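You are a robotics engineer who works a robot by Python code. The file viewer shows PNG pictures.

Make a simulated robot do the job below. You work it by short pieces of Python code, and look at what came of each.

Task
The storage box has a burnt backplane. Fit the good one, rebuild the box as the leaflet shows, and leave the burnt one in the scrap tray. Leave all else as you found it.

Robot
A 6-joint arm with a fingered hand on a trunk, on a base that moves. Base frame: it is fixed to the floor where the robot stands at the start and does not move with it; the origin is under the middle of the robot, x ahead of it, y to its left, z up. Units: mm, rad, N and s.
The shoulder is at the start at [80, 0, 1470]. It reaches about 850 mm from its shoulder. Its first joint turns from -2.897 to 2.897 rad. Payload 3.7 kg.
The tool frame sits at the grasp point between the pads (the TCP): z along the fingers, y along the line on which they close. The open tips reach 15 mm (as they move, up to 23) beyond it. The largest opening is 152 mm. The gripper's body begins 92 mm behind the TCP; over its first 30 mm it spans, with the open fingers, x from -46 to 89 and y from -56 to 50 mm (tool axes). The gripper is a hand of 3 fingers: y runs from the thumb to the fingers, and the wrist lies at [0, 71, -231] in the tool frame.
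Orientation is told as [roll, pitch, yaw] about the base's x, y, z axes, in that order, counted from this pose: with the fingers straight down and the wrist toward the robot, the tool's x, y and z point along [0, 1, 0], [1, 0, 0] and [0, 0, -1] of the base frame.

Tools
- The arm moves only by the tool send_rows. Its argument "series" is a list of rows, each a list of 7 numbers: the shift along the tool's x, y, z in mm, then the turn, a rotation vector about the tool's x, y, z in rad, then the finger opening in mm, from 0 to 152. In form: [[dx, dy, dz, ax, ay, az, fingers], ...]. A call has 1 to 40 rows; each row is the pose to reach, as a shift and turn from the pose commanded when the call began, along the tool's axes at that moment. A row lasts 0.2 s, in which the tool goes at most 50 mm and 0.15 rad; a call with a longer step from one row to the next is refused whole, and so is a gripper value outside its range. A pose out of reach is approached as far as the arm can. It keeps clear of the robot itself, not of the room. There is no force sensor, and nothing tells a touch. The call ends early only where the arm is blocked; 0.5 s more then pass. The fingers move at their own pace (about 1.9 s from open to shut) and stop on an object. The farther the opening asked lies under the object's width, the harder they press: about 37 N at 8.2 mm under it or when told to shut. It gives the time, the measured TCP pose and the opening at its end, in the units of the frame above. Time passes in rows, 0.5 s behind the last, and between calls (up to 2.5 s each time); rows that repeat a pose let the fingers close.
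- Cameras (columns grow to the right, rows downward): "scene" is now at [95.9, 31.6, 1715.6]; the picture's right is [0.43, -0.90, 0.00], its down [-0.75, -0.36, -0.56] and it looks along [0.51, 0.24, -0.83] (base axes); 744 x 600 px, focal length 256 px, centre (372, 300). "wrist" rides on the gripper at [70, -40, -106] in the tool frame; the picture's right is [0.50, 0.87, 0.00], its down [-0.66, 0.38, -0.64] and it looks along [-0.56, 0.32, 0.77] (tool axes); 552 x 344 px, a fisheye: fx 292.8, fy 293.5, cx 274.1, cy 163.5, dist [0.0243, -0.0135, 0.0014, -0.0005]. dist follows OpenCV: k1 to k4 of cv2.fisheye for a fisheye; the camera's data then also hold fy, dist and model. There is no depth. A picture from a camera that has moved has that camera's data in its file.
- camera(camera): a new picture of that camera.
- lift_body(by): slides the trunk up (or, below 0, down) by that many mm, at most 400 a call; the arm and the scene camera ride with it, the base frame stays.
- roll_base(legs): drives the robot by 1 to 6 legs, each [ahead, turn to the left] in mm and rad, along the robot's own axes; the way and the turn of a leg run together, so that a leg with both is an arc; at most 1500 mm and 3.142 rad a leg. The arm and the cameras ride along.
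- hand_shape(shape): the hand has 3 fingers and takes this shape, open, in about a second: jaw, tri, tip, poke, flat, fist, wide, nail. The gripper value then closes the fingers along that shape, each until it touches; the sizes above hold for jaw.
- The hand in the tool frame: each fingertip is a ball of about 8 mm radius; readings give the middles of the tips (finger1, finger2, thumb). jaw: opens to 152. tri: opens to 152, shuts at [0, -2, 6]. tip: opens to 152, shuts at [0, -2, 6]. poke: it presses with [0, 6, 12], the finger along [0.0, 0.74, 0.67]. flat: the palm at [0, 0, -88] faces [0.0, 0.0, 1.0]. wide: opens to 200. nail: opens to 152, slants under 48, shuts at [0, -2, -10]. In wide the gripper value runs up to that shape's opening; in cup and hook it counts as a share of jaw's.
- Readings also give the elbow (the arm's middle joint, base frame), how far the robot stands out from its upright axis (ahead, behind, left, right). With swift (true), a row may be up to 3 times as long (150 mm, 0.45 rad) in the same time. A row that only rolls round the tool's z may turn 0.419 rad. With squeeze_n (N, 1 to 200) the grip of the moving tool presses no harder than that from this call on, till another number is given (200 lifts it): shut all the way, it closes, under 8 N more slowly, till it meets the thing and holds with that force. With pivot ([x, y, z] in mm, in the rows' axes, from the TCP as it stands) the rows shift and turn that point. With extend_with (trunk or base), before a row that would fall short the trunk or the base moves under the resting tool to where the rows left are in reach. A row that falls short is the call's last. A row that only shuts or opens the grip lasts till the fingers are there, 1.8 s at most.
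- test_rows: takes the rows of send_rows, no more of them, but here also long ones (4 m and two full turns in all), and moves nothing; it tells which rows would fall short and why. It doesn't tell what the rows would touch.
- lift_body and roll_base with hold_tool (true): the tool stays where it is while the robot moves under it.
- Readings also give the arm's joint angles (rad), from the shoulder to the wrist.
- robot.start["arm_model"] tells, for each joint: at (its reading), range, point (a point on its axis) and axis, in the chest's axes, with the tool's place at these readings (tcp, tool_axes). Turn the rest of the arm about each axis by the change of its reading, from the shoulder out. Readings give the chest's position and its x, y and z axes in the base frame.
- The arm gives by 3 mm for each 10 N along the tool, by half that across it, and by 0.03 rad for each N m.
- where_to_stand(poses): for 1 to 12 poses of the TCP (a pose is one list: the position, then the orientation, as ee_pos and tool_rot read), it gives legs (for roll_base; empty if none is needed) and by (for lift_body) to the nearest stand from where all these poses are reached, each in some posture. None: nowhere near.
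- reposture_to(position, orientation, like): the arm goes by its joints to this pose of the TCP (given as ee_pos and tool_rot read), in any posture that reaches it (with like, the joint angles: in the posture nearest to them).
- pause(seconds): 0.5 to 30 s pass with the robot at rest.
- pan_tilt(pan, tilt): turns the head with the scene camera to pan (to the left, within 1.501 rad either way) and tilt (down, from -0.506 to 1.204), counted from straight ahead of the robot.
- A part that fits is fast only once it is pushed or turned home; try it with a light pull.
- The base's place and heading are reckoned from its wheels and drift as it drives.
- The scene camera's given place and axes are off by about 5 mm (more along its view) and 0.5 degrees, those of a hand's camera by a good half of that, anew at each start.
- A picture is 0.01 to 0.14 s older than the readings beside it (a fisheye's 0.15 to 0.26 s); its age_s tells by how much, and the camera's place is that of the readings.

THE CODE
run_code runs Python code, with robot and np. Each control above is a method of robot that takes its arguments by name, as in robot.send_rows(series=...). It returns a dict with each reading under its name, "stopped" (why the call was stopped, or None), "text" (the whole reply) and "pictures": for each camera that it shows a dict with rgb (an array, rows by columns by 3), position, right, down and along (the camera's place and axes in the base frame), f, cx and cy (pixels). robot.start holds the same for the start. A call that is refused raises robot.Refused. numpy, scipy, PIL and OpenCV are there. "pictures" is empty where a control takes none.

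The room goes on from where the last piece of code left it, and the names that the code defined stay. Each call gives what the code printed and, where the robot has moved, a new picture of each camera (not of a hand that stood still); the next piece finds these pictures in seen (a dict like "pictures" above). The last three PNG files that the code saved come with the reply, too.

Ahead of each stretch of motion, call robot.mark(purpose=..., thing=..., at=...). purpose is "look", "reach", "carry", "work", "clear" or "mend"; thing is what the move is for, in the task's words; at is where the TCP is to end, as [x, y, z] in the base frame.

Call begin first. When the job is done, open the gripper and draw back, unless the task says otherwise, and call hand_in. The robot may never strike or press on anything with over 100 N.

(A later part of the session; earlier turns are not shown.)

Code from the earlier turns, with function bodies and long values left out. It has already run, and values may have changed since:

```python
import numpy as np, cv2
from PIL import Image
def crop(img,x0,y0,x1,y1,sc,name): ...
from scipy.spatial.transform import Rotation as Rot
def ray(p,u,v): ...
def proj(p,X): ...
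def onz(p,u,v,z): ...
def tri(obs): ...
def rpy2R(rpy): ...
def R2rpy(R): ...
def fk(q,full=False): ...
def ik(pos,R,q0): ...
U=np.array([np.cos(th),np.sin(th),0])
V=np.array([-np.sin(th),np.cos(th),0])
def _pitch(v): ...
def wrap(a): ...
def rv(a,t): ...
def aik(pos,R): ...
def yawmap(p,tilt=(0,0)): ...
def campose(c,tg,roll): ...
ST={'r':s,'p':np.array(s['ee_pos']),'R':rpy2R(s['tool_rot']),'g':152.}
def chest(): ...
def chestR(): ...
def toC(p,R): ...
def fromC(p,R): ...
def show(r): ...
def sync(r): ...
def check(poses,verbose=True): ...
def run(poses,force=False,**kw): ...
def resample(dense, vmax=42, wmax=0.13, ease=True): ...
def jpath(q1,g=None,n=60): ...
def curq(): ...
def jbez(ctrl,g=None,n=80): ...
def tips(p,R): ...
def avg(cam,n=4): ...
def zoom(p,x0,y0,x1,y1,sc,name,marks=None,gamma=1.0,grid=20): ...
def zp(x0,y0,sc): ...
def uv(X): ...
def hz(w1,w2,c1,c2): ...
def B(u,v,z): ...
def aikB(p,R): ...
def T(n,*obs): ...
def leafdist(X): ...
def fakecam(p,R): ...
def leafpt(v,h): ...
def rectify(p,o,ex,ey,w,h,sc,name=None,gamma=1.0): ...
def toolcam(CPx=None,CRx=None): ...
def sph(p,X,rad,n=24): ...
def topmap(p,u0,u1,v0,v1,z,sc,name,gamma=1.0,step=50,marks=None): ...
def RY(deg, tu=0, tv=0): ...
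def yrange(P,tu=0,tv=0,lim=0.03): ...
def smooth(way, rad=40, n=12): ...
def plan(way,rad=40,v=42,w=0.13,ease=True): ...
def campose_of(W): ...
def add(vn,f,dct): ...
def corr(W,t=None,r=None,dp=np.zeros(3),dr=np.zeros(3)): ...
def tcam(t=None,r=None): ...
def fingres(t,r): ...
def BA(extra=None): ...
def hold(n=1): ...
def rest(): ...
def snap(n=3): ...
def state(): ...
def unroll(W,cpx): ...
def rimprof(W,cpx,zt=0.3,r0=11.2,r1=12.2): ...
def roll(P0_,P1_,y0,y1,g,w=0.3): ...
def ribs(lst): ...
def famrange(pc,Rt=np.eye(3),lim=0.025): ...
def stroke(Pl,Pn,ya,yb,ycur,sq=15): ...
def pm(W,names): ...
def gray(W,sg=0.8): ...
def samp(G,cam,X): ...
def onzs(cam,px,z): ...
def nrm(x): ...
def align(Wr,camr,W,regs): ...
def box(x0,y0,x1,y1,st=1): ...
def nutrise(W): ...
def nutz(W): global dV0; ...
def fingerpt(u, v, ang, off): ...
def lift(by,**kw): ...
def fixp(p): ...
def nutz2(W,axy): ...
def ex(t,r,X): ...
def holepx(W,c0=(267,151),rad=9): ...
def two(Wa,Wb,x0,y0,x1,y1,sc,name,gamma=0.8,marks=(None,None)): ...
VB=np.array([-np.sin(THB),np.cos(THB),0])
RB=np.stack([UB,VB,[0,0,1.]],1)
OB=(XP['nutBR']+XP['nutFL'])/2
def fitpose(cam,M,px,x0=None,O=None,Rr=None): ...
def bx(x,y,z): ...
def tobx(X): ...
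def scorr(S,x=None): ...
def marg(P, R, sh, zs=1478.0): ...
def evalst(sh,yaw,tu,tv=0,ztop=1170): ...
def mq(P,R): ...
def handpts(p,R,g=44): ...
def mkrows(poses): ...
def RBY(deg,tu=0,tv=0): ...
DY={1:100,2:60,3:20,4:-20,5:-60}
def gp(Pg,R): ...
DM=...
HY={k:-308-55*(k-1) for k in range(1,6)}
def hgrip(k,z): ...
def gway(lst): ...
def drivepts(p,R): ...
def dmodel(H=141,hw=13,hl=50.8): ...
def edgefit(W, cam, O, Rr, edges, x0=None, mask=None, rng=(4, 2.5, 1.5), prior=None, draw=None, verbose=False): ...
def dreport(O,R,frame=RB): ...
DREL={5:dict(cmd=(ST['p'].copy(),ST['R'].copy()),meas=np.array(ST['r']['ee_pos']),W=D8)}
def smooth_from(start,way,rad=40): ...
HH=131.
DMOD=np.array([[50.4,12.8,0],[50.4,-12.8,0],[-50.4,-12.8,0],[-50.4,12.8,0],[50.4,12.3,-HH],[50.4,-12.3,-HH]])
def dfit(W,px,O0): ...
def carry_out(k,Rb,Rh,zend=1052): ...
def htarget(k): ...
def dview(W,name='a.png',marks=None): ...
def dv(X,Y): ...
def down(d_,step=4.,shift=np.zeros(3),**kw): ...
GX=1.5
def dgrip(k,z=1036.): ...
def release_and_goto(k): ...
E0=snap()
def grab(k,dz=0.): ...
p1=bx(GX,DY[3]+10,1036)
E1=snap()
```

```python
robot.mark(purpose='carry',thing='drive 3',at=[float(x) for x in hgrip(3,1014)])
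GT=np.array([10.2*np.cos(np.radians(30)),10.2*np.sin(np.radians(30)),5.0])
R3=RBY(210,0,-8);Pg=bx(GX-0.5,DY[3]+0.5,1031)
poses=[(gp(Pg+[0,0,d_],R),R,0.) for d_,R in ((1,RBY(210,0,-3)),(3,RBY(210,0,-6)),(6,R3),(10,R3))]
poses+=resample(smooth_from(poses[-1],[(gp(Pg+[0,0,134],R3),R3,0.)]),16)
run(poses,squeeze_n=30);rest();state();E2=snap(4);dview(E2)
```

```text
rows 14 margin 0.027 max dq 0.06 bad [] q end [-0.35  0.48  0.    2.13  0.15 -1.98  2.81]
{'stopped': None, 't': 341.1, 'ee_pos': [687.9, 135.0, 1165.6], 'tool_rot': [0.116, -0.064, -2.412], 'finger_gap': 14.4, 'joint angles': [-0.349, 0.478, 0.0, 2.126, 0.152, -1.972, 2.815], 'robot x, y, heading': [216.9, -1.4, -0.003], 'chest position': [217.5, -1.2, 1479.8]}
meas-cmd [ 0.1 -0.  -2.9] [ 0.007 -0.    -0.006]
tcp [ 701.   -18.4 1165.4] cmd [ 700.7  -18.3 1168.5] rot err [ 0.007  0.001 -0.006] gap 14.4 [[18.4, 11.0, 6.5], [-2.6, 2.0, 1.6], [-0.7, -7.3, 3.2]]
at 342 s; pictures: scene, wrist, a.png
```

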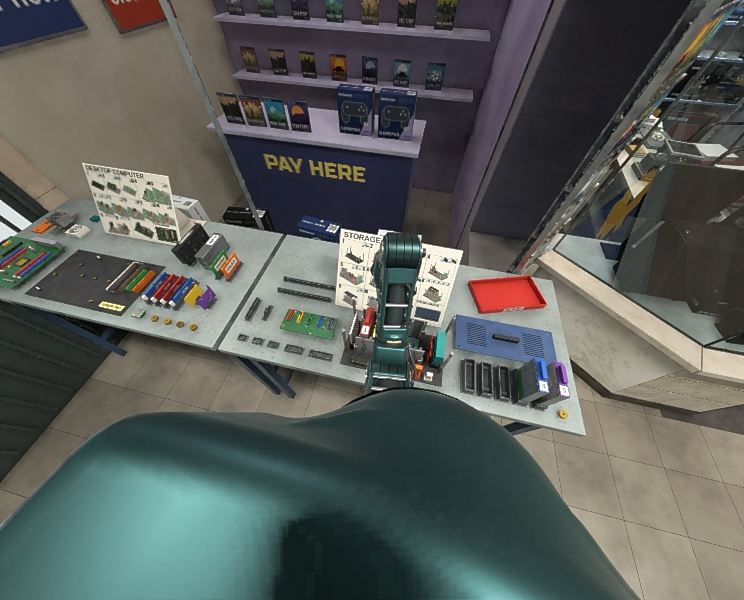

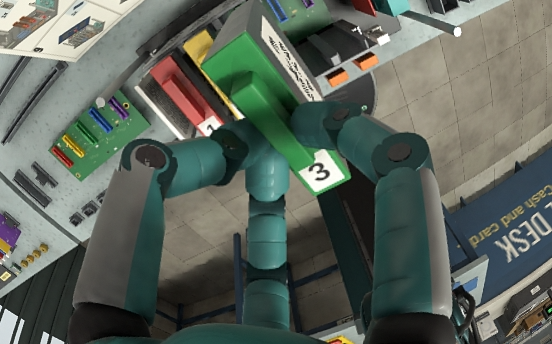

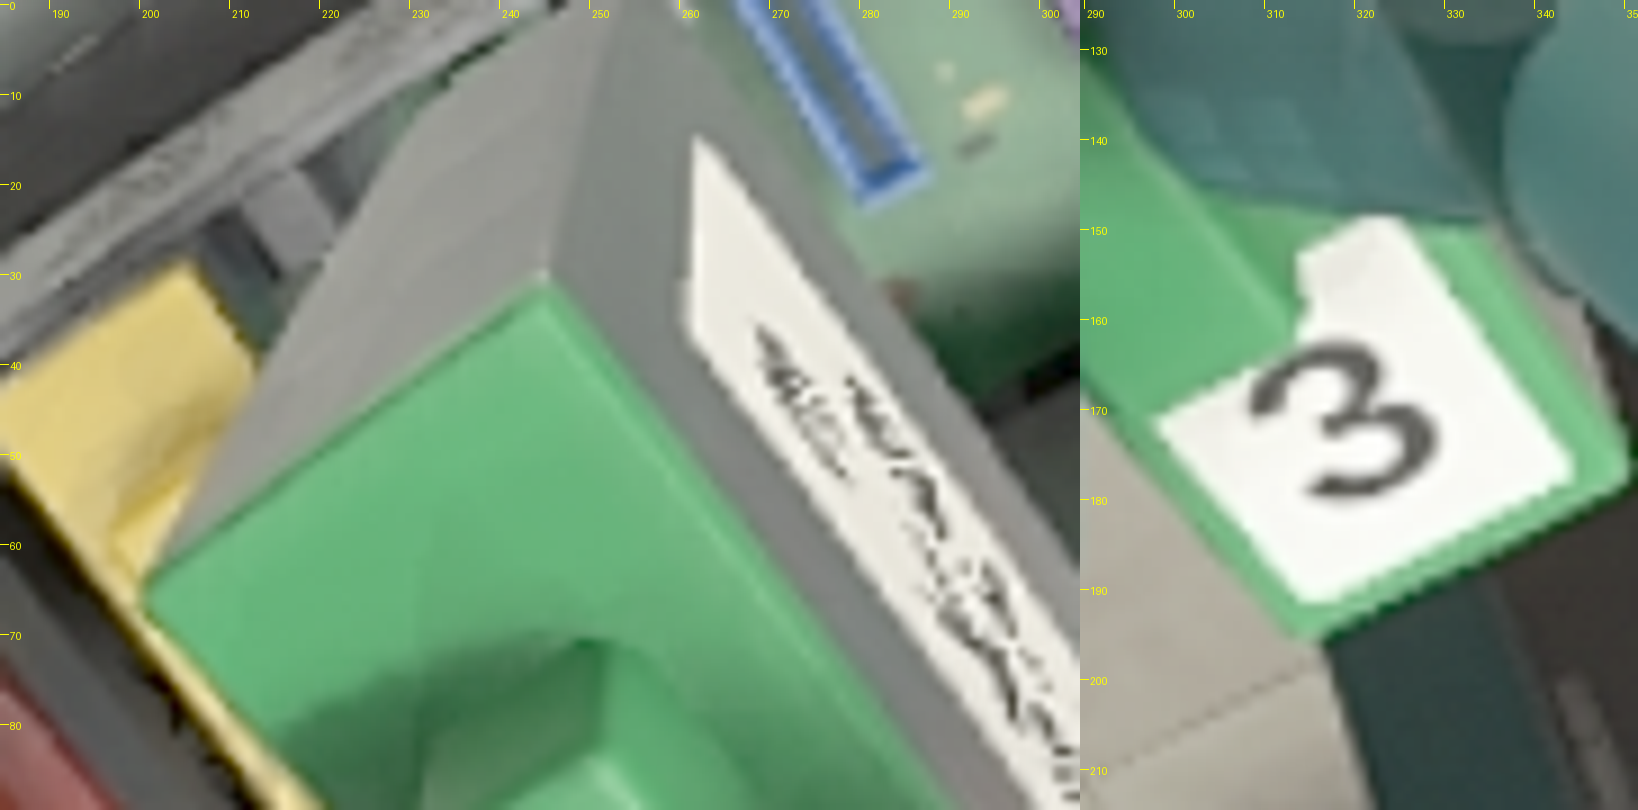

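```python
import inspect
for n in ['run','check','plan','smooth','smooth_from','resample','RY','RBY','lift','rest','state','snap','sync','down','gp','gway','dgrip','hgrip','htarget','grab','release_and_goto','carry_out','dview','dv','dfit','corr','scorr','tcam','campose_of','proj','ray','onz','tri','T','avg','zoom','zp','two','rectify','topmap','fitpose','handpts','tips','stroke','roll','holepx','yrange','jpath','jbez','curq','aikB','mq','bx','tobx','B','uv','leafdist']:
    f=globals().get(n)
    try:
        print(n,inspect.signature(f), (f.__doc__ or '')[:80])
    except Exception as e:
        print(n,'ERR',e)
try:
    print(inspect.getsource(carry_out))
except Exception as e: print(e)
print(HY,GT,DMOD)
print(ST['p'],uv(ST['p']),ST['g'])
```

```text
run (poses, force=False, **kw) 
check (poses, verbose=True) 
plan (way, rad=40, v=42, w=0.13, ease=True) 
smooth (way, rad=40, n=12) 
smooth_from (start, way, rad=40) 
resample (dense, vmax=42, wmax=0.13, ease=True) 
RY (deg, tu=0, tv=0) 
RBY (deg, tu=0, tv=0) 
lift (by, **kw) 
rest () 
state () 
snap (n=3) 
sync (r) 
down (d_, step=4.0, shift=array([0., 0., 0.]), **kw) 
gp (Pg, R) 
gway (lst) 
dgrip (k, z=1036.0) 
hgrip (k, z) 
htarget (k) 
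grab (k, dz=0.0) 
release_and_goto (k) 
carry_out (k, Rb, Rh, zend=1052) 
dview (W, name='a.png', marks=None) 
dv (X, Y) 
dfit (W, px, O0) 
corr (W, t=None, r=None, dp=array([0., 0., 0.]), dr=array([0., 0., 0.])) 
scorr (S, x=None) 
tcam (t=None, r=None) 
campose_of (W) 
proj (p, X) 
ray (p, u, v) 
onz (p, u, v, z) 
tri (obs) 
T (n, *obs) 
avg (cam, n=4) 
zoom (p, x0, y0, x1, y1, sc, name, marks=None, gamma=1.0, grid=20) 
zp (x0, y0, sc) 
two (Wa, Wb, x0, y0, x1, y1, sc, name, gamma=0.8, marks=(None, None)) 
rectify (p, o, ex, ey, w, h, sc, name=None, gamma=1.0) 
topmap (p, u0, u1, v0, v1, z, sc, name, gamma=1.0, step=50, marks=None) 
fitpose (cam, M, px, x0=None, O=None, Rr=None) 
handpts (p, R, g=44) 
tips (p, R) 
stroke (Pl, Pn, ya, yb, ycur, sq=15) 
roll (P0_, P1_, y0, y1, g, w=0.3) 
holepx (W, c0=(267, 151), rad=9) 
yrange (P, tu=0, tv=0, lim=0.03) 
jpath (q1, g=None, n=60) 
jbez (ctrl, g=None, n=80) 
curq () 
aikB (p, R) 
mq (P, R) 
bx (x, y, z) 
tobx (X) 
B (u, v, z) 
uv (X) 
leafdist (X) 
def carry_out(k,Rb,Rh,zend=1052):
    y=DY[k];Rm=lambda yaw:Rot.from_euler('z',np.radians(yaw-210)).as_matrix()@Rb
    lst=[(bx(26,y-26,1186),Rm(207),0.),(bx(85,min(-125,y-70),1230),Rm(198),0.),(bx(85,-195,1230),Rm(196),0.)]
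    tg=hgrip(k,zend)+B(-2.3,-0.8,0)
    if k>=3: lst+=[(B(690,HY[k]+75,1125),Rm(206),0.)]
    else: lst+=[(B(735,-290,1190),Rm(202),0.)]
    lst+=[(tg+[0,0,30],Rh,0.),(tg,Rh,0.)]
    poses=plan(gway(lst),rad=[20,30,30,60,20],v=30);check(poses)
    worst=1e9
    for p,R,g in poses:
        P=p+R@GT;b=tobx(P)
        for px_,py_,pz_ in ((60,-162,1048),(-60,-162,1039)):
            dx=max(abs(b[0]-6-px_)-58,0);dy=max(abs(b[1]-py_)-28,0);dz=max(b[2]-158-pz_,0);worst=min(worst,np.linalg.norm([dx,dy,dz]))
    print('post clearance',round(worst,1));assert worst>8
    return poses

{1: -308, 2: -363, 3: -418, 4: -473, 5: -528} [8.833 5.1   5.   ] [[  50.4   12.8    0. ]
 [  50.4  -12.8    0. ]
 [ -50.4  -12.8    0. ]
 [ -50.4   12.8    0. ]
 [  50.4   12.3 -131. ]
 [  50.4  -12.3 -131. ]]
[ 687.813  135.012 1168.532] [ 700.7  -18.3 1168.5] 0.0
at 342 s; pictures: none, as the robot has not moved
```

```python
print('HH',HH)
O,R=dfit(E2,{0:dv(140,600),1:dv(545,290),2:dv(1640,478),3:dv(1300,645),4:dv(415,115)},bx(0,20,1150))
dview(E2,'a.png',marks=proj(corr(E2),O+DMOD@R.T))
```

```text
HH 131.0
('top', array([ 700.1,  -31.2, 1149.4]), 'bottom', array([ 701.2,  -44.4, 1019.1]), 'rot', array([-5.8 , -0.28,  4.45])) box [   1.6    5.3 1019.1] res 0.44
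at 342 s; pictures: a.png
```

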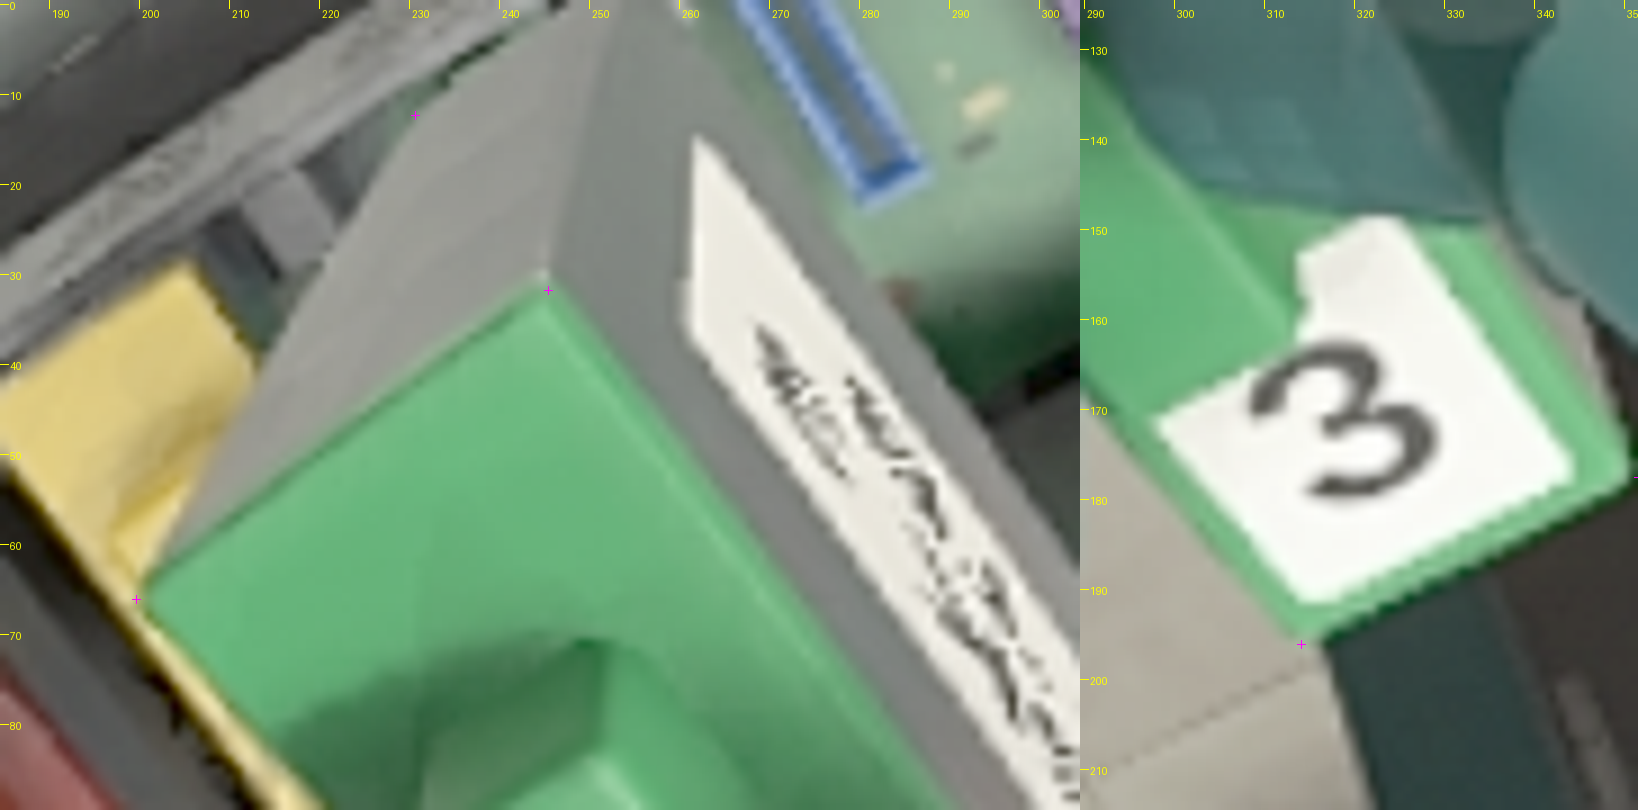

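```python
def relpose(W,O,R):
    p,Rt=W['cmd'];return Rt.T@(O-p),Rt.T@R
def toolfor(rel,O,R):
    Rt=R@rel[1].T;return O-Rt@rel[0],Rt
RTB=np.stack([U,V,[0,0,1.]],1)
def Rz(d): return Rot.from_euler('z',np.radians(d)).as_matrix()
REL=relpose(E2,O,R)
def dway(lst,rel=None,g=0.):
    rel=REL if rel is None else rel
    return [(*toolfor(rel,O_,R_),g) for O_,R_ in lst]
def drive_clear(poses,rel):
    worst=1e9
    pts=np.array([[x,y,z] for x in np.linspace(-50.4,50.4,9) for y in (-12.8,0,12.8) for z in np.linspace(-139,0,15)])
    for p,R_,g in poses:
        X=p+R_@rel[0]+pts@(R_@rel[1]).T; b=(X-OB)@RB; b[:,2]=X[:,2]
        for px_,py_,pz_ in ((60,-162,1048),(-60,-162,1039),(60,162,1039),(-60,162,1048)):
            d=np.sqrt(np.maximum(np.abs(b[:,0]-px_)-8,0)**2+np.maximum(np.abs(b[:,1]-py_)-8,0)**2+np.maximum(b[:,2]-pz_,0)**2);worst=min(worst,d.min())
    return round(worst,1)
print(OB,RB.round(3))
k=3
ht=htarget(3)
lst=[(bx(24,-6,1170),RB@Rz(-1)),(bx(80,-125,1212),RB@Rz(-10)),(bx(80,-195,1212),RB@Rz(-12)),(B(685,HY[k]+75,1112),RB@Rz(-3)),(ht+[0,0,1066],RTB),(ht+[0,0,1037],RTB)]
poses=plan(dway(lst),rad=[20,30,30,60,20],v=30);check(poses);print(drive_clear(poses,REL),uv(poses[-1][0]))
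```

```text
[ 693.531  104.226 1041.7  ] [[ 0.977 -0.214  0.   ]
 [ 0.214  0.977  0.   ]
 [ 0.     0.     1.   ]]
rows 20 margin 0.024 max dq 0.09 bad [] q end [ 0.66  0.58  0.    1.41  0.65 -1.74  2.  ]
23.1 [ 649.4 -408.1 1057.3]
at 342 s; pictures: none, as the robot has not moved
```

```python
robot.mark(purpose='carry',thing='drive 3',at=[float(x) for x in poses[-1][0]-[0,0,36]])
run(poses,squeeze_n=30);rest();state()
E3=snap();dview(E3,'a.png',marks=proj(corr(E3),ht+[0,0,1034]+DMOD@RTB.T))
Image.fromarray(E3['rgb']).resize((1104,688),Image.BICUBIC).save('b.png')
```

```text
rows 20 margin 0.024 max dq 0.09 bad [] q end [ 0.66  0.58  0.    1.41  0.65 -1.74  2.  ]
{'stopped': None, 't': 346.5, 'ee_pos': [723.2, -255.8, 1055.0], 'tool_rot': [0.027, -0.031, -2.478], 'finger_gap': 14.4, 'joint angles': [0.658, 0.585, 0.0, 1.408, 0.649, -1.735, 2.004], 'robot x, y, heading': [216.9, -1.4, -0.003], 'chest position': [217.9, -1.2, 1478.7]}
meas-cmd [ 0.4  0.7 -2.3] [-0.001  0.005 -0.003]
tcp [ 650.  -407.6 1055.1] cmd [ 649.4 -408.1 1057.3] rot err [-0.001  0.005 -0.003] gap 14.4 [[18.4, 11.0, 6.5], [-2.6, 2.0, 1.6], [-0.7, -7.3, 3.2]]
at 347 s; pictures: scene, wrist, a.png, b.png
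```

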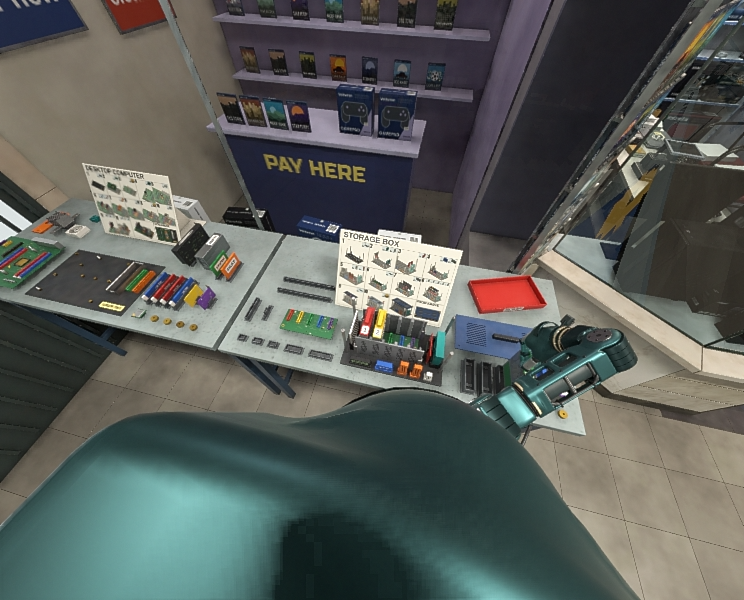

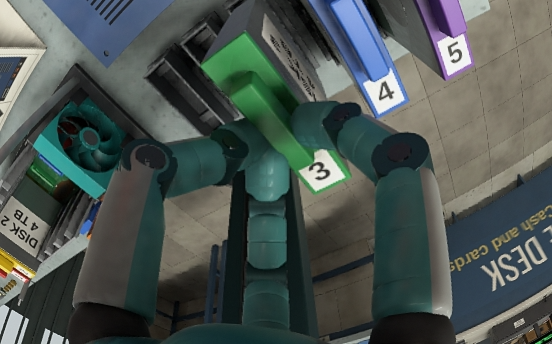

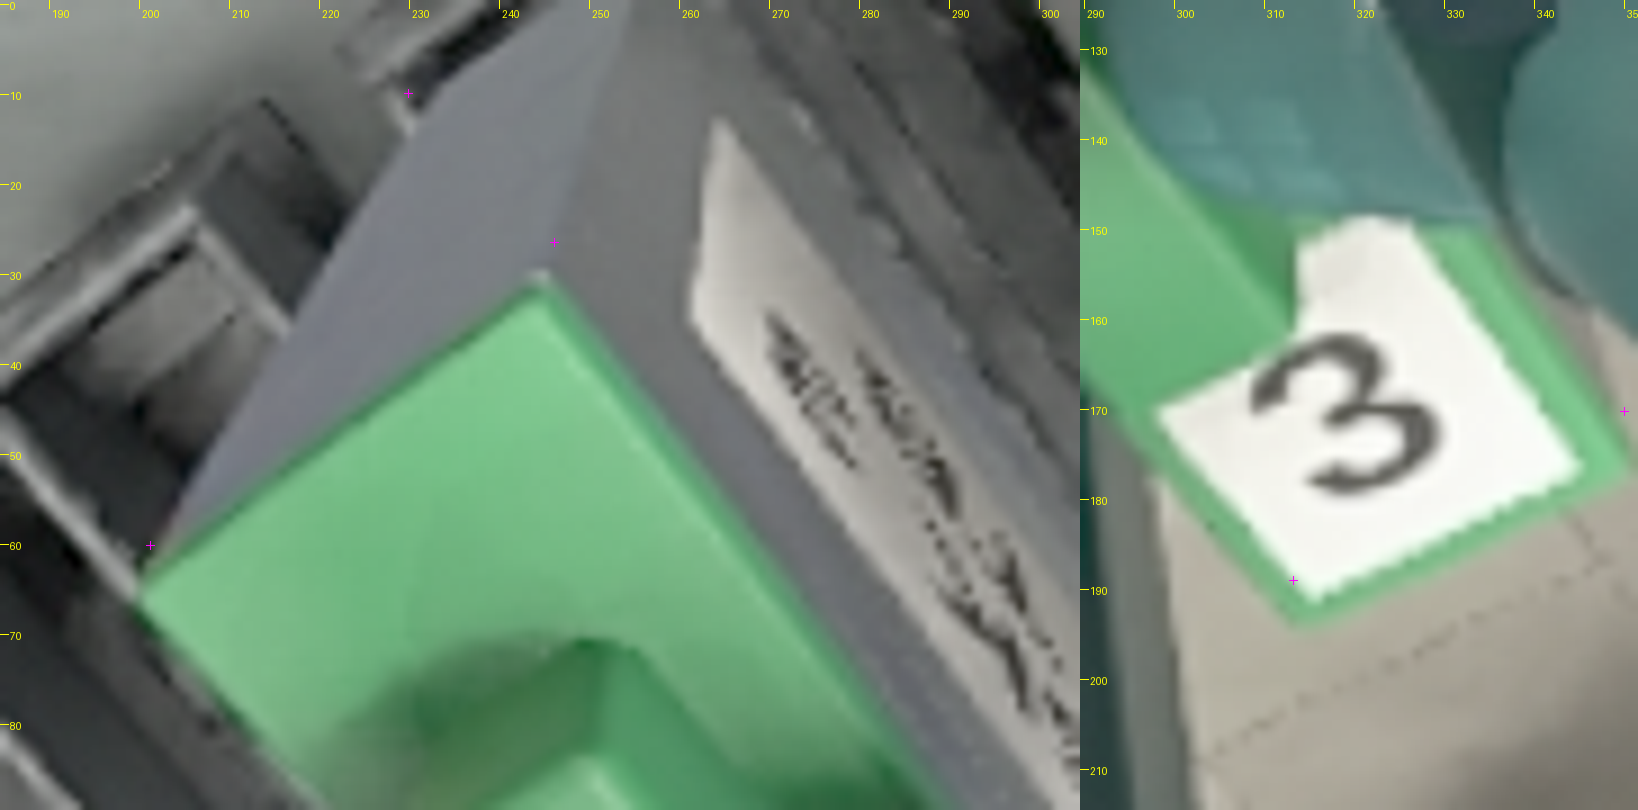

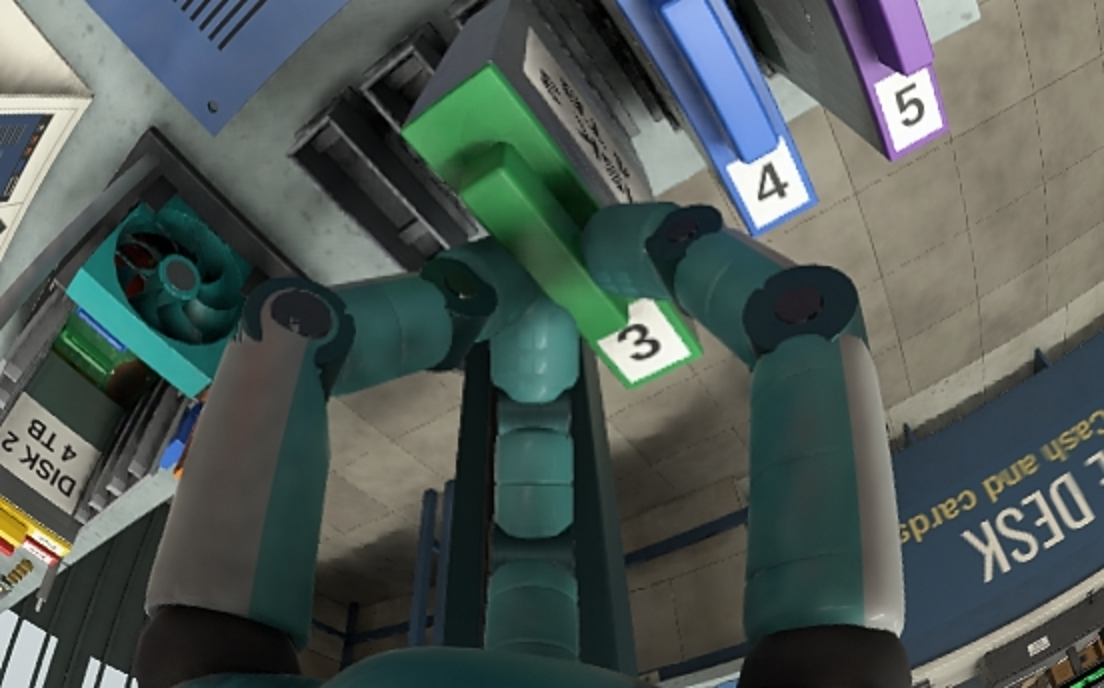

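```python
O,R=dfit(E3,{0:dv(138,598),1:dv(543,287),2:dv(1642,474),3:dv(1302,638),4:dv(440,88)},ht+[0,0,1035])
C=corr(E3)
print('holder2 inner rear right',uv(onz(C,*dv(192,232),891)),'outer',uv(onz(C,*dv(188,204),891)))
print('holder3 outer rear left',uv(onz(C,*dv(368,82),891)),'inner',uv(onz(C,*dv(392,95),891)))
print(uv(ht))
hm=[ht+[0,0,891]+x*U+y*V for x in (51.5,-51.5) for y in (14,-14)]
zoom(E3,200,0,280,60,14,'a.png',gamma=.6,grid=10,marks=list(proj(C,hm))+list(proj(C,O+DMOD@R.T)))
```

```text
('top', array([ 647. , -418.2, 1038.8]), 'bottom', array([ 646.8, -422.4,  907.8]), 'rot', array([-1.84,  0.1 ,  0.48])) box [ -51.1 -373.   907.8] res 0.35
holder2 inner rear right [ 699.6 -378.   891. ] outer [ 702.1 -379.6  891. ]
holder3 outer rear left [ 700.7 -401.8  891. ] inner [ 698.2 -402.9  891. ]
[ 647.8 -418.8    0. ]
at 347 s; pictures: a.png
```

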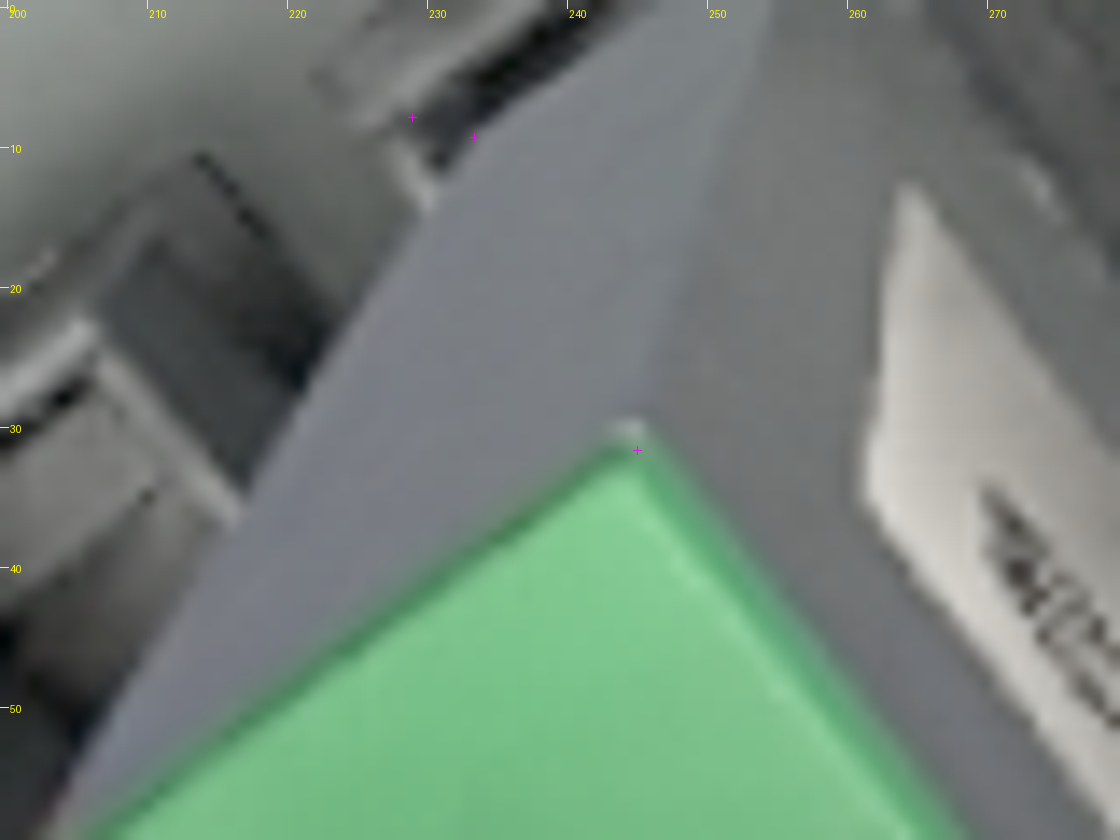

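```python
REL=relpose(E3,O,R)
tg=B(647.6,-418.3,0)
poses=dway([(tg+[0,0,z],RTB) for z in (1037,1033,1028,1023,1018,1013)])
run(poses,squeeze_n=30);rest();state()
E4=snap();dview(E4,'a.png')
```

```text
rows 6 margin 0.268 max dq 0.03 bad [] q end [ 0.67  0.58  0.    1.31  0.67 -1.68  1.95]
{'stopped': None, 't': 348.5, 'ee_pos': [722.7, -255.5, 1028.8], 'tool_rot': [-0.002, -0.016, -2.477], 'finger_gap': 14.4, 'joint angles': [0.668, 0.579, 0.0, 1.309, 0.667, -1.674, 1.953], 'robot x, y, heading': [216.9, -1.4, -0.003], 'chest position': [218.0, -1.3, 1478.6]}
meas-cmd [-0.8  1.6 -3.1] [-0.001  0.006  0.002]
tcp [ 649.6 -407.1 1029. ] cmd [ 650.  -408.8 1031.9] rot err [ 0.     0.002 -0.   ] gap 14.4 [[18.4, 11.0, 6.5], [-2.6, 2.0, 1.6], [-0.7, -7.3, 3.2]]
at 349 s; pictures: scene, wrist, a.png
```

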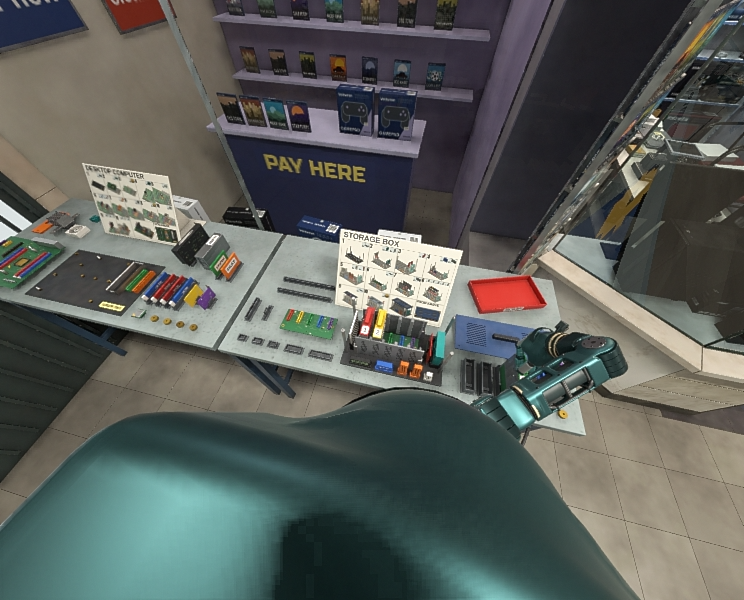

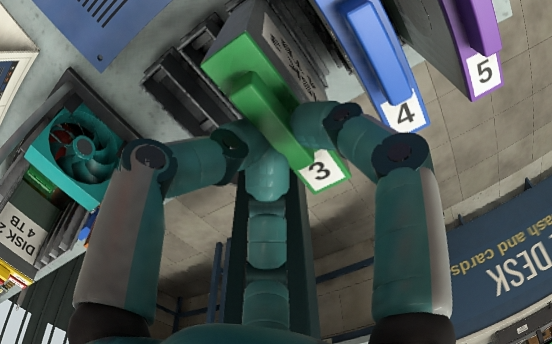

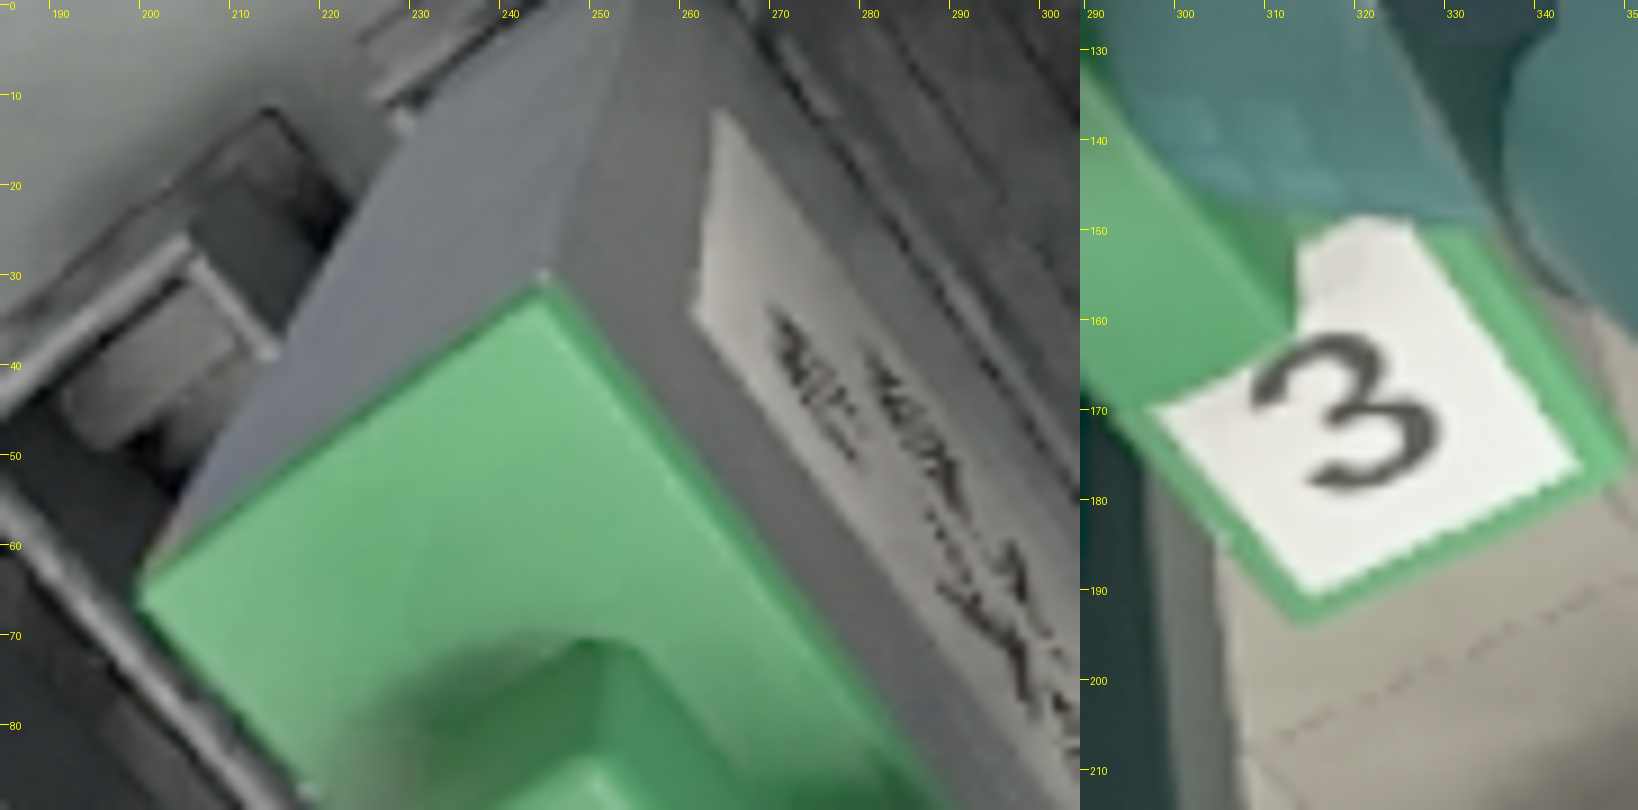

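```python
down(16,step=4,squeeze_n=30);rest();state()
```

```text
rows 4 margin 0.339 max dq 0.01 bad [] q end [ 0.67  0.57  0.    1.27  0.67 -1.64  1.92]
{'stopped': None, 't': 350.0, 'ee_pos': [722.7, -256.6, 1019.6], 'tool_rot': [0.005, -0.01, -2.477], 'finger_gap': 14.3, 'joint angles': [0.668, 0.576, 0.0, 1.274, 0.667, -1.639, 1.923], 'robot x, y, heading': [216.9, -1.4, -0.003], 'chest position': [214.6, -1.2, 1479.4]}
meas-cmd [-0.8  0.5  3.7] [-0.002 -0.003  0.002]
tcp [ 649.3 -408.1 1019.6] cmd [ 650.  -408.8 1015.9] rot err [-0.006 -0.003  0.001] gap 14.4 [[18.4, 11.0, 6.5], [-2.8, 2.0, 0.7], [-0.7, -7.3, 3.2]]
at 351 s; pictures: scene, wrist
```

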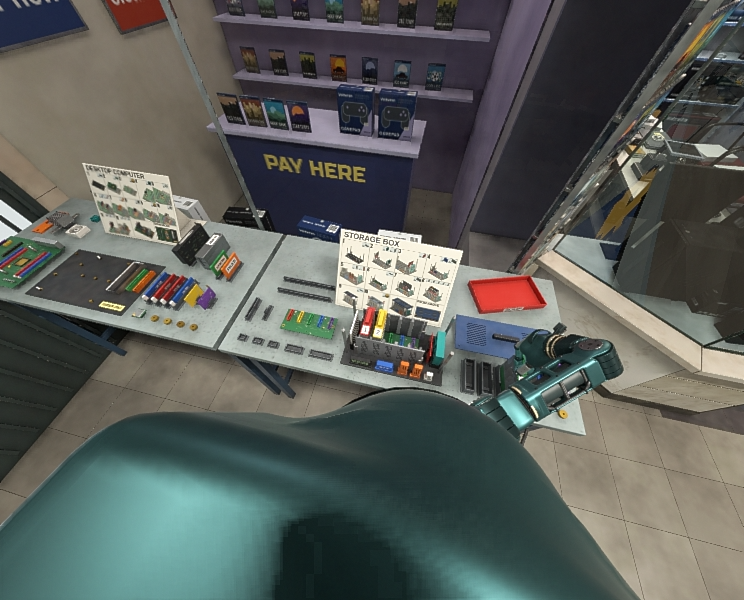

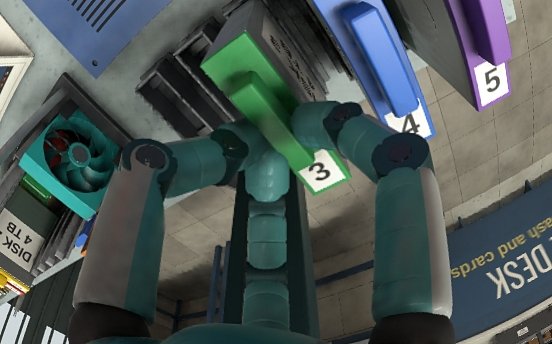

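```python
DREL[3]=(np.array(ST['r']['ee_pos']),ST['R'].copy())
def release_and_goto(k):
    p0,R_=ST['p'].copy(),ST['R'].copy();p0[2]=ST['r']['ee_pos'][2]-1
    robot.mark(purpose='clear',thing=f'drive {k+1}',at=[float(x) for x in p0+[0,0,50]])
    run([(p0+[0,0,1.5],R_,20.),(p0+[0,0,3]-V*2.5,R_,36.),(p0+[0,0,4]-V*3,R_,36.)],squeeze_n=12)
    robot.mark(purpose='reach',thing=f'drive {k}',at=[float(x) for x in dgrip(k)])
    poses=plan([(p0+[0,0,65]-V*3,R_,36.),(bx(0,-190,1092),RBY(210,0,-1),36.),(dgrip(k,1076),RBY(210),36.)],rad=[35,60],v=46)
    poses+=resample(smooth_from(poses[-1],[(dgrip(k,1037),RBY(210),36.)]),14)
    run(poses)
print(DREL)
release_and_goto(2);rest();state()
G2=snap();dview(G2,'a.png')
```

```text
{5: {'cmd': (array([ 750.409, -364.507, 1016.248]), array([[ 0.671, -0.741,  0.035],
       [-0.724, -0.664, -0.188],
       [ 0.162,  0.101, -0.982]])), 'meas': array([ 750.4, -363.8, 1016.8]), 'W': {'position': array([ 823.5, -367.4, 1129.9]), 'right': array([-0.308, -0.936,  0.17 ]), 'down': array([-0.75 ,  0.348,  0.562]), 'along': array([-0.585,  0.046, -0.809]), 'f': 292.8, 'cx': 274.1, 'cy': 163.5, 'fy': 293.5, 'dist': array([ 0.024, -0.013,  0.001, -0.001]), 'model': 'fisheye', 'age_s': 0.209, 'rgb': array([[[ 92, 111, 146],
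        [ 92, 111, 146],
        [ 93, 113, 148],
        ...,
        [145, 140, 124],
        [152, 147, 131],
        [153, 147, 132]],

       [[ 93, 111, 147],
        [ 94, 113, 148],
        [ 93, 112, 148],
        ...,
        [143, 137, 122],
        [154, 149, 133],
        [153, 147, 131]],

       [[ 94, 111, 147],
        [ 93, 112, 147],
        [ 94, 113, 148],
        ...,
        [143, 137, 121],
        [155, 149, 133],
        [154, 147, 132]],

       ...,

       [[ 36,  42,  38],
        [ 30,  35,  31],
        [ 33,  38,  34],
        ...,
        [ 63,  67,  65],
        [ 60,  64,  62],
        [ 52,  55,  53]],

       [[ 34,  40,  36],
        [ 22,  28,  24],
        [ 38,  43,  39],
        ...,
        [ 59,  61,  59],
        [ 49,  52,  49],
        [ 41,  43,  40]],

       [[ 34,  40,  36],
        [ 22,  29,  24],
        [ 43,  48,  44],
        ...,
        [ 49,  51,  49],
        [ 52,  55,  51],
        [124, 125, 121]]], shape=(344, 552, 3), dtype=uint8), 'tips': [[17.4, 9.6, 7.8], [-5.5, 3.9, 0.8], [-0.2, -5.4, 0.7]], 'cmd': (array([ 750.409, -364.507, 1016.248]), array([[ 0.671, -0.741,  0.035],
       [-0.724, -0.664, -0.188],
       [ 0.162,  0.101, -0.982]])), 'read': {'stopped': None, 'text': 't: 301.2\nee_pos: [750.4, -363.8, 1016.8]\ntool_rot: [0.165, -0.1, -2.413]\nfinger_gap: 15.0\nshape: jaw\nfingertips: [[17.4, 9.6, 7.8], [-5.5, 3.9, 0.8], [-0.2, -5.4, 0.7]]\njoint angles: [0.747, 0.827, 0.0, 0.792, 0.588, -1.433, 1.567]\nelbow: [496.6, -189.0, 1272.7]\ntrunk travel left (down, up): [-839.0, 1.0]\nrobot x, y, heading: [216.9, -1.4, -0.003]\nstands out: [637.0, 268.0, 304.0, 424.0]\nchest position: [217.6, 0.2, 1478.5]\nchest axes: [[1.0, -0.0031, 0.0002], [0.0031, 1.0, -0.0007], [-0.0002, 0.0007, 1.0]]\nhead pan, tilt: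 [0.449, 0.976]', 't': 301.2, 'ee_pos': [750.4, -363.8, 1016.8], 'tool_rot': [0.165, -0.1, -2.413], 'finger_gap': 15.0, 'shape': 'jaw', 'fingertips': [[17.4, 9.6, 7.8], [-5.5, 3.9, 0.8], [-0.2, -5.4, 0.7]], 'joint angles': [0.747, 0.827, 0.0, 0.792, 0.588, -1.433, 1.567], 'elbow': [496.6, -189.0, 1272.7], 'trunk travel left (down, up)': [-839.0, 1.0], 'robot x, y, heading': [216.9, -1.4, -0.003], 'stands out': [637.0, 268.0, 304.0, 424.0], 'chest position': [217.6, 0.2, 1478.5], 'chest axes': [[1.0, -0.0031, 0.0002], [0.0031, 1.0, -0.0007], [-0.0002, 0.0007, 1.0]], 'head pan, tilt': [0.449, 0.976], 'pictures': {}}}}, 4: {'cmd': (array([ 736.328, -311.856, 1019.786]), array([[ 0.668, -0.744,  0.012],
       [-0.741, -0.667, -0.079],
       [ 0.067,  0.044, -0.997]])), 'meas': array([ 736.5, -311.3, 1022.5])}, 3: (array([ 722.7, -256.6, 1019.6]), array([[ 0.615, -0.788, -0.008],
       [-0.788, -0.615, -0.008],
       [ 0.001,  0.011, -1.   ]]))}
rows 3 margin 0.366 max dq 0.01 bad [] q end [ 0.67  0.59  0.    1.26  0.67 -1.64  1.92]
{'stopped': None, 't': 352.0, 'ee_pos': [722.1, -258.0, 1020.2], 'tool_rot': [0.002, -0.015, -2.478], 'finger_gap': 36.1, 'joint angles': [0.672, 0.581, 0.0, 1.271, 0.665, -1.646, 1.925], 'robot x, y, heading': [216.9, -1.4, -0.003], 'chest position': [217.4, -2.3, 1478.3]}
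meas-cmd [-2.1  2.  -2.4] [-0.003  0.003  0.001]
rows 18 margin 0.149 max dq 0.14 bad [] q end [-0.36  0.24  0.    1.91  0.24 -1.49  2.82]
{'stopped': None, 't': 355.9, 'ee_pos': [681.1, 168.0, 1035.2], 'tool_rot': [0.001, -0.005, -2.403], 'finger_gap': 36.2, 'joint angles': [-0.358, 0.241, 0.0, 1.895, 0.241, -1.482, 2.819], 'robot x, y, heading': [216.9, -1.4, -0.003], 'chest position': [217.5, -2.2, 1478.3]}
meas-cmd [-0.1  0.4 -1.8] [-0.004  0.003 -0.001]
tcp [ 701.3   15.3 1035.2] cmd [ 701.4   14.9 1037. ] rot err [-0.004  0.003 -0.001] gap 36.2 [[22.7, 13.5, 6.7], [-23.6, 13.0, 5.9], [0.2, -26.7, 5.5]]
at 356 s; pictures: scene, wrist, a.png
```

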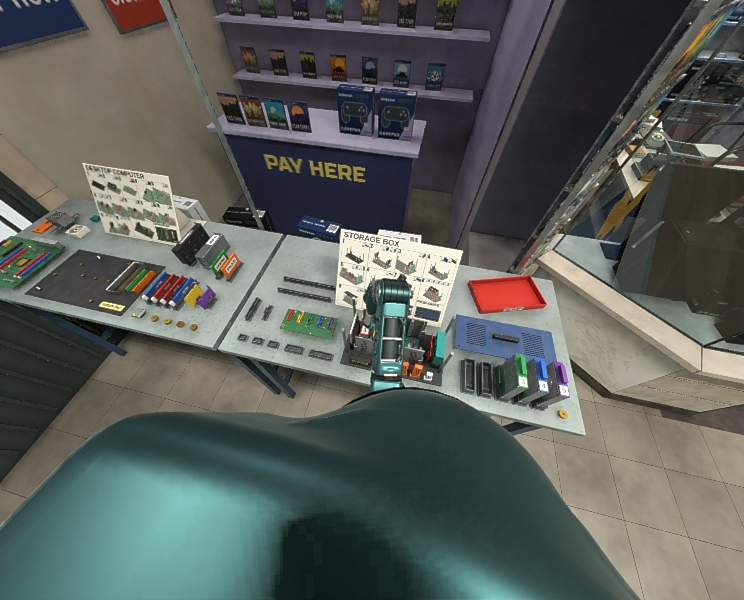

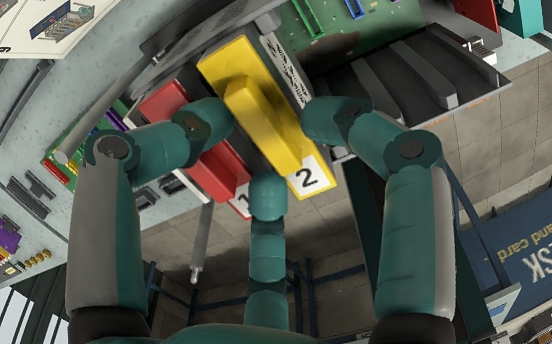

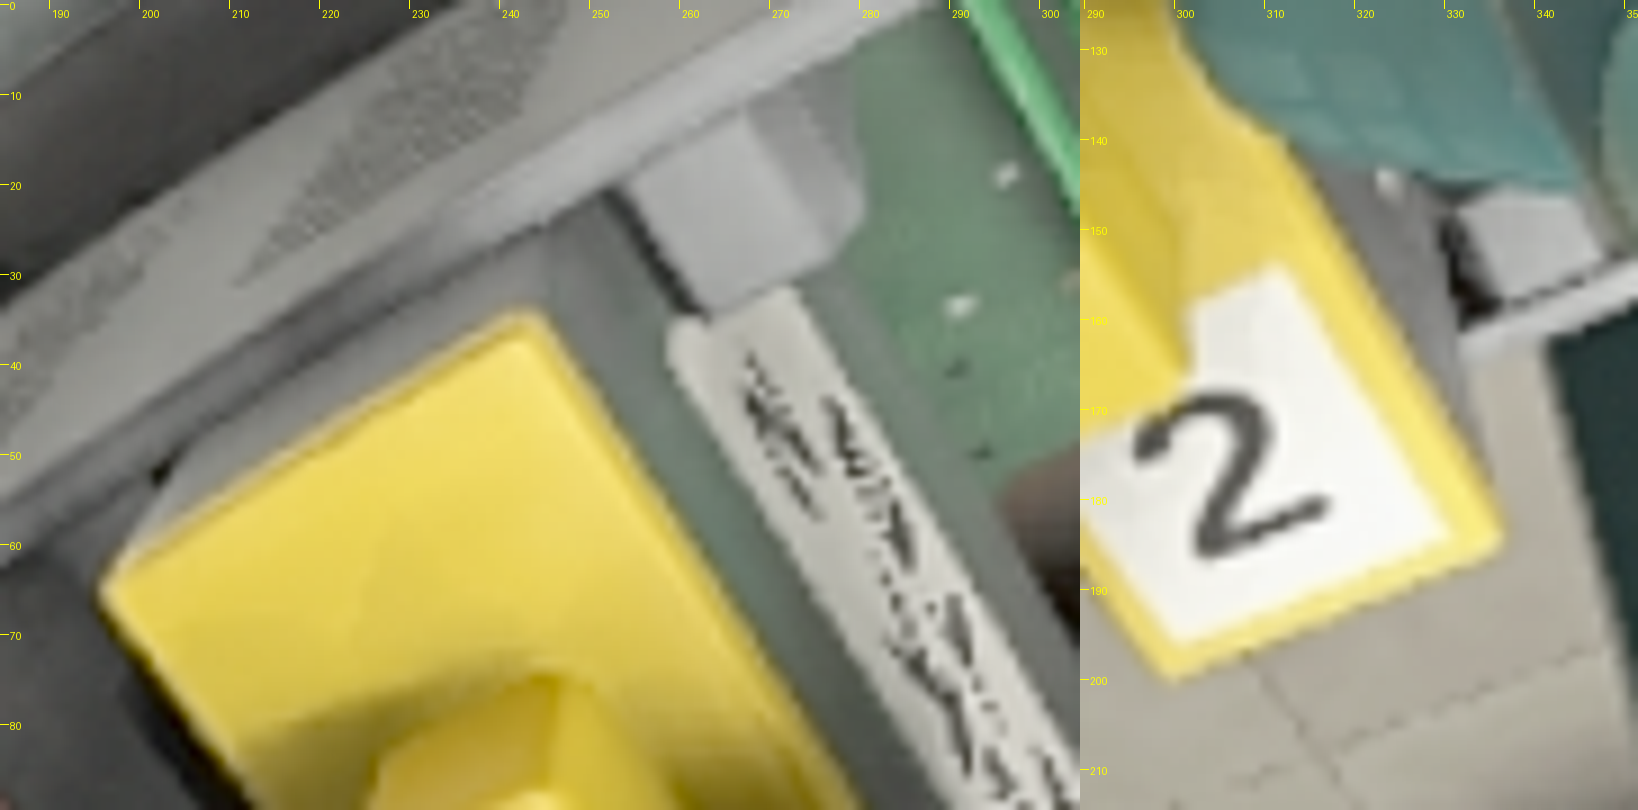

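```python
O,R=dfit(G2,{0:dv(97,590),1:dv(530,305),2:dv(1508,543),3:dv(1170,688)},bx(0,60,1019.5))
print(tobx(O))
SEAT={2:(O,R)}
def grab(k,dz=0.,sq=22):
    Pg=bx(GX,DY[k],1031+dz);R=RBY(210,0,-2)
    poses=[(bx(GX,DY[k]+6.5,1036+dz),RBY(210),22.),(bx(GX,DY[k]+8.5,1036+dz),RBY(210,0,-1),10.)]+[(gp(Pg+VB*0.5,R),R,0.)]*2
    run(poses,squeeze_n=sq);state()
    robot.mark(purpose='work',thing=f'drive {k}',at=[float(x) for x in Pg+[0,0,14]])
    run([(gp(Pg+VB*0.5+[0,0,d_],R),R,0.) for d_ in (2,5,8,11,15,19)],squeeze_n=sq)
    return R
grab(2);rest();state()
G2b=snap();dview(G2b,'a.png')
```

```text
('top', array([ 700.3,   10.1, 1019.1]), 'bottom', array([699.9,  16.3, 888.2]), 'rot', array([ 2.72,  0.2 , -0.2 ])) box [  0.   65.9 888.2] res 0.44
[   0.5   59.7 1019.1]
rows 4 margin 0.168 max dq 0.02 bad [] q end [-0.4   0.24  0.    1.9   0.19 -1.48  2.83]
{'stopped': None, 't': 357.8, 'ee_pos': [680.3, 174.5, 1033.9], 'tool_rot': [0.029, -0.015, -2.406], 'finger_gap': 13.5, 'joint angles': [-0.394, 0.243, 0.0, 1.89, 0.195, -1.475, 2.833], 'robot x, y, heading': [216.9, -1.4, -0.003], 'chest position': [218.0, -0.4, 1479.4]}
meas-cmd [ 0.5  0.7 -1.7] [ 0.003 -0.001 -0.003]
tcp [ 702.    21.8 1033.9] cmd [ 701.4   21.2 1035.6] rot err [ 0.003 -0.001 -0.003] gap 13.5 [[20.8, 11.7, 7.1], [-18.1, 10.0, 5.5], [-0.5, -10.0, 8.3]]
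rows 6 margin 0.158 max dq 0.01 bad [] q end [-0.39  0.26  0.    1.94  0.19 -1.55  2.84]
{'stopped': None, 't': 359.3, 'ee_pos': [679.4, 174.1, 1051.6], 'tool_rot': [0.027, -0.017, -2.403], 'finger_gap': 12.1, 'joint angles': [-0.393, 0.267, 0.0, 1.932, 0.195, -1.543, 2.843], 'robot x, y, heading': [216.8, -1.4, -0.003], 'chest position': [218.4, -0.7, 1479.4]}
meas-cmd [-0.4  0.3 -3. ] [ 0.003  0.002 -0.   ]
tcp [ 701.2   21.7 1051.5] cmd [ 701.4   21.2 1054.6] rot err [-0.     0.004 -0.   ] gap 12.1 [[21.4, 12.4, 6.9], [-2.0, 0.4, -2.5], [-0.5, -11.4, 6.8]]
at 360 s; pictures: scene, wrist, a.png
```

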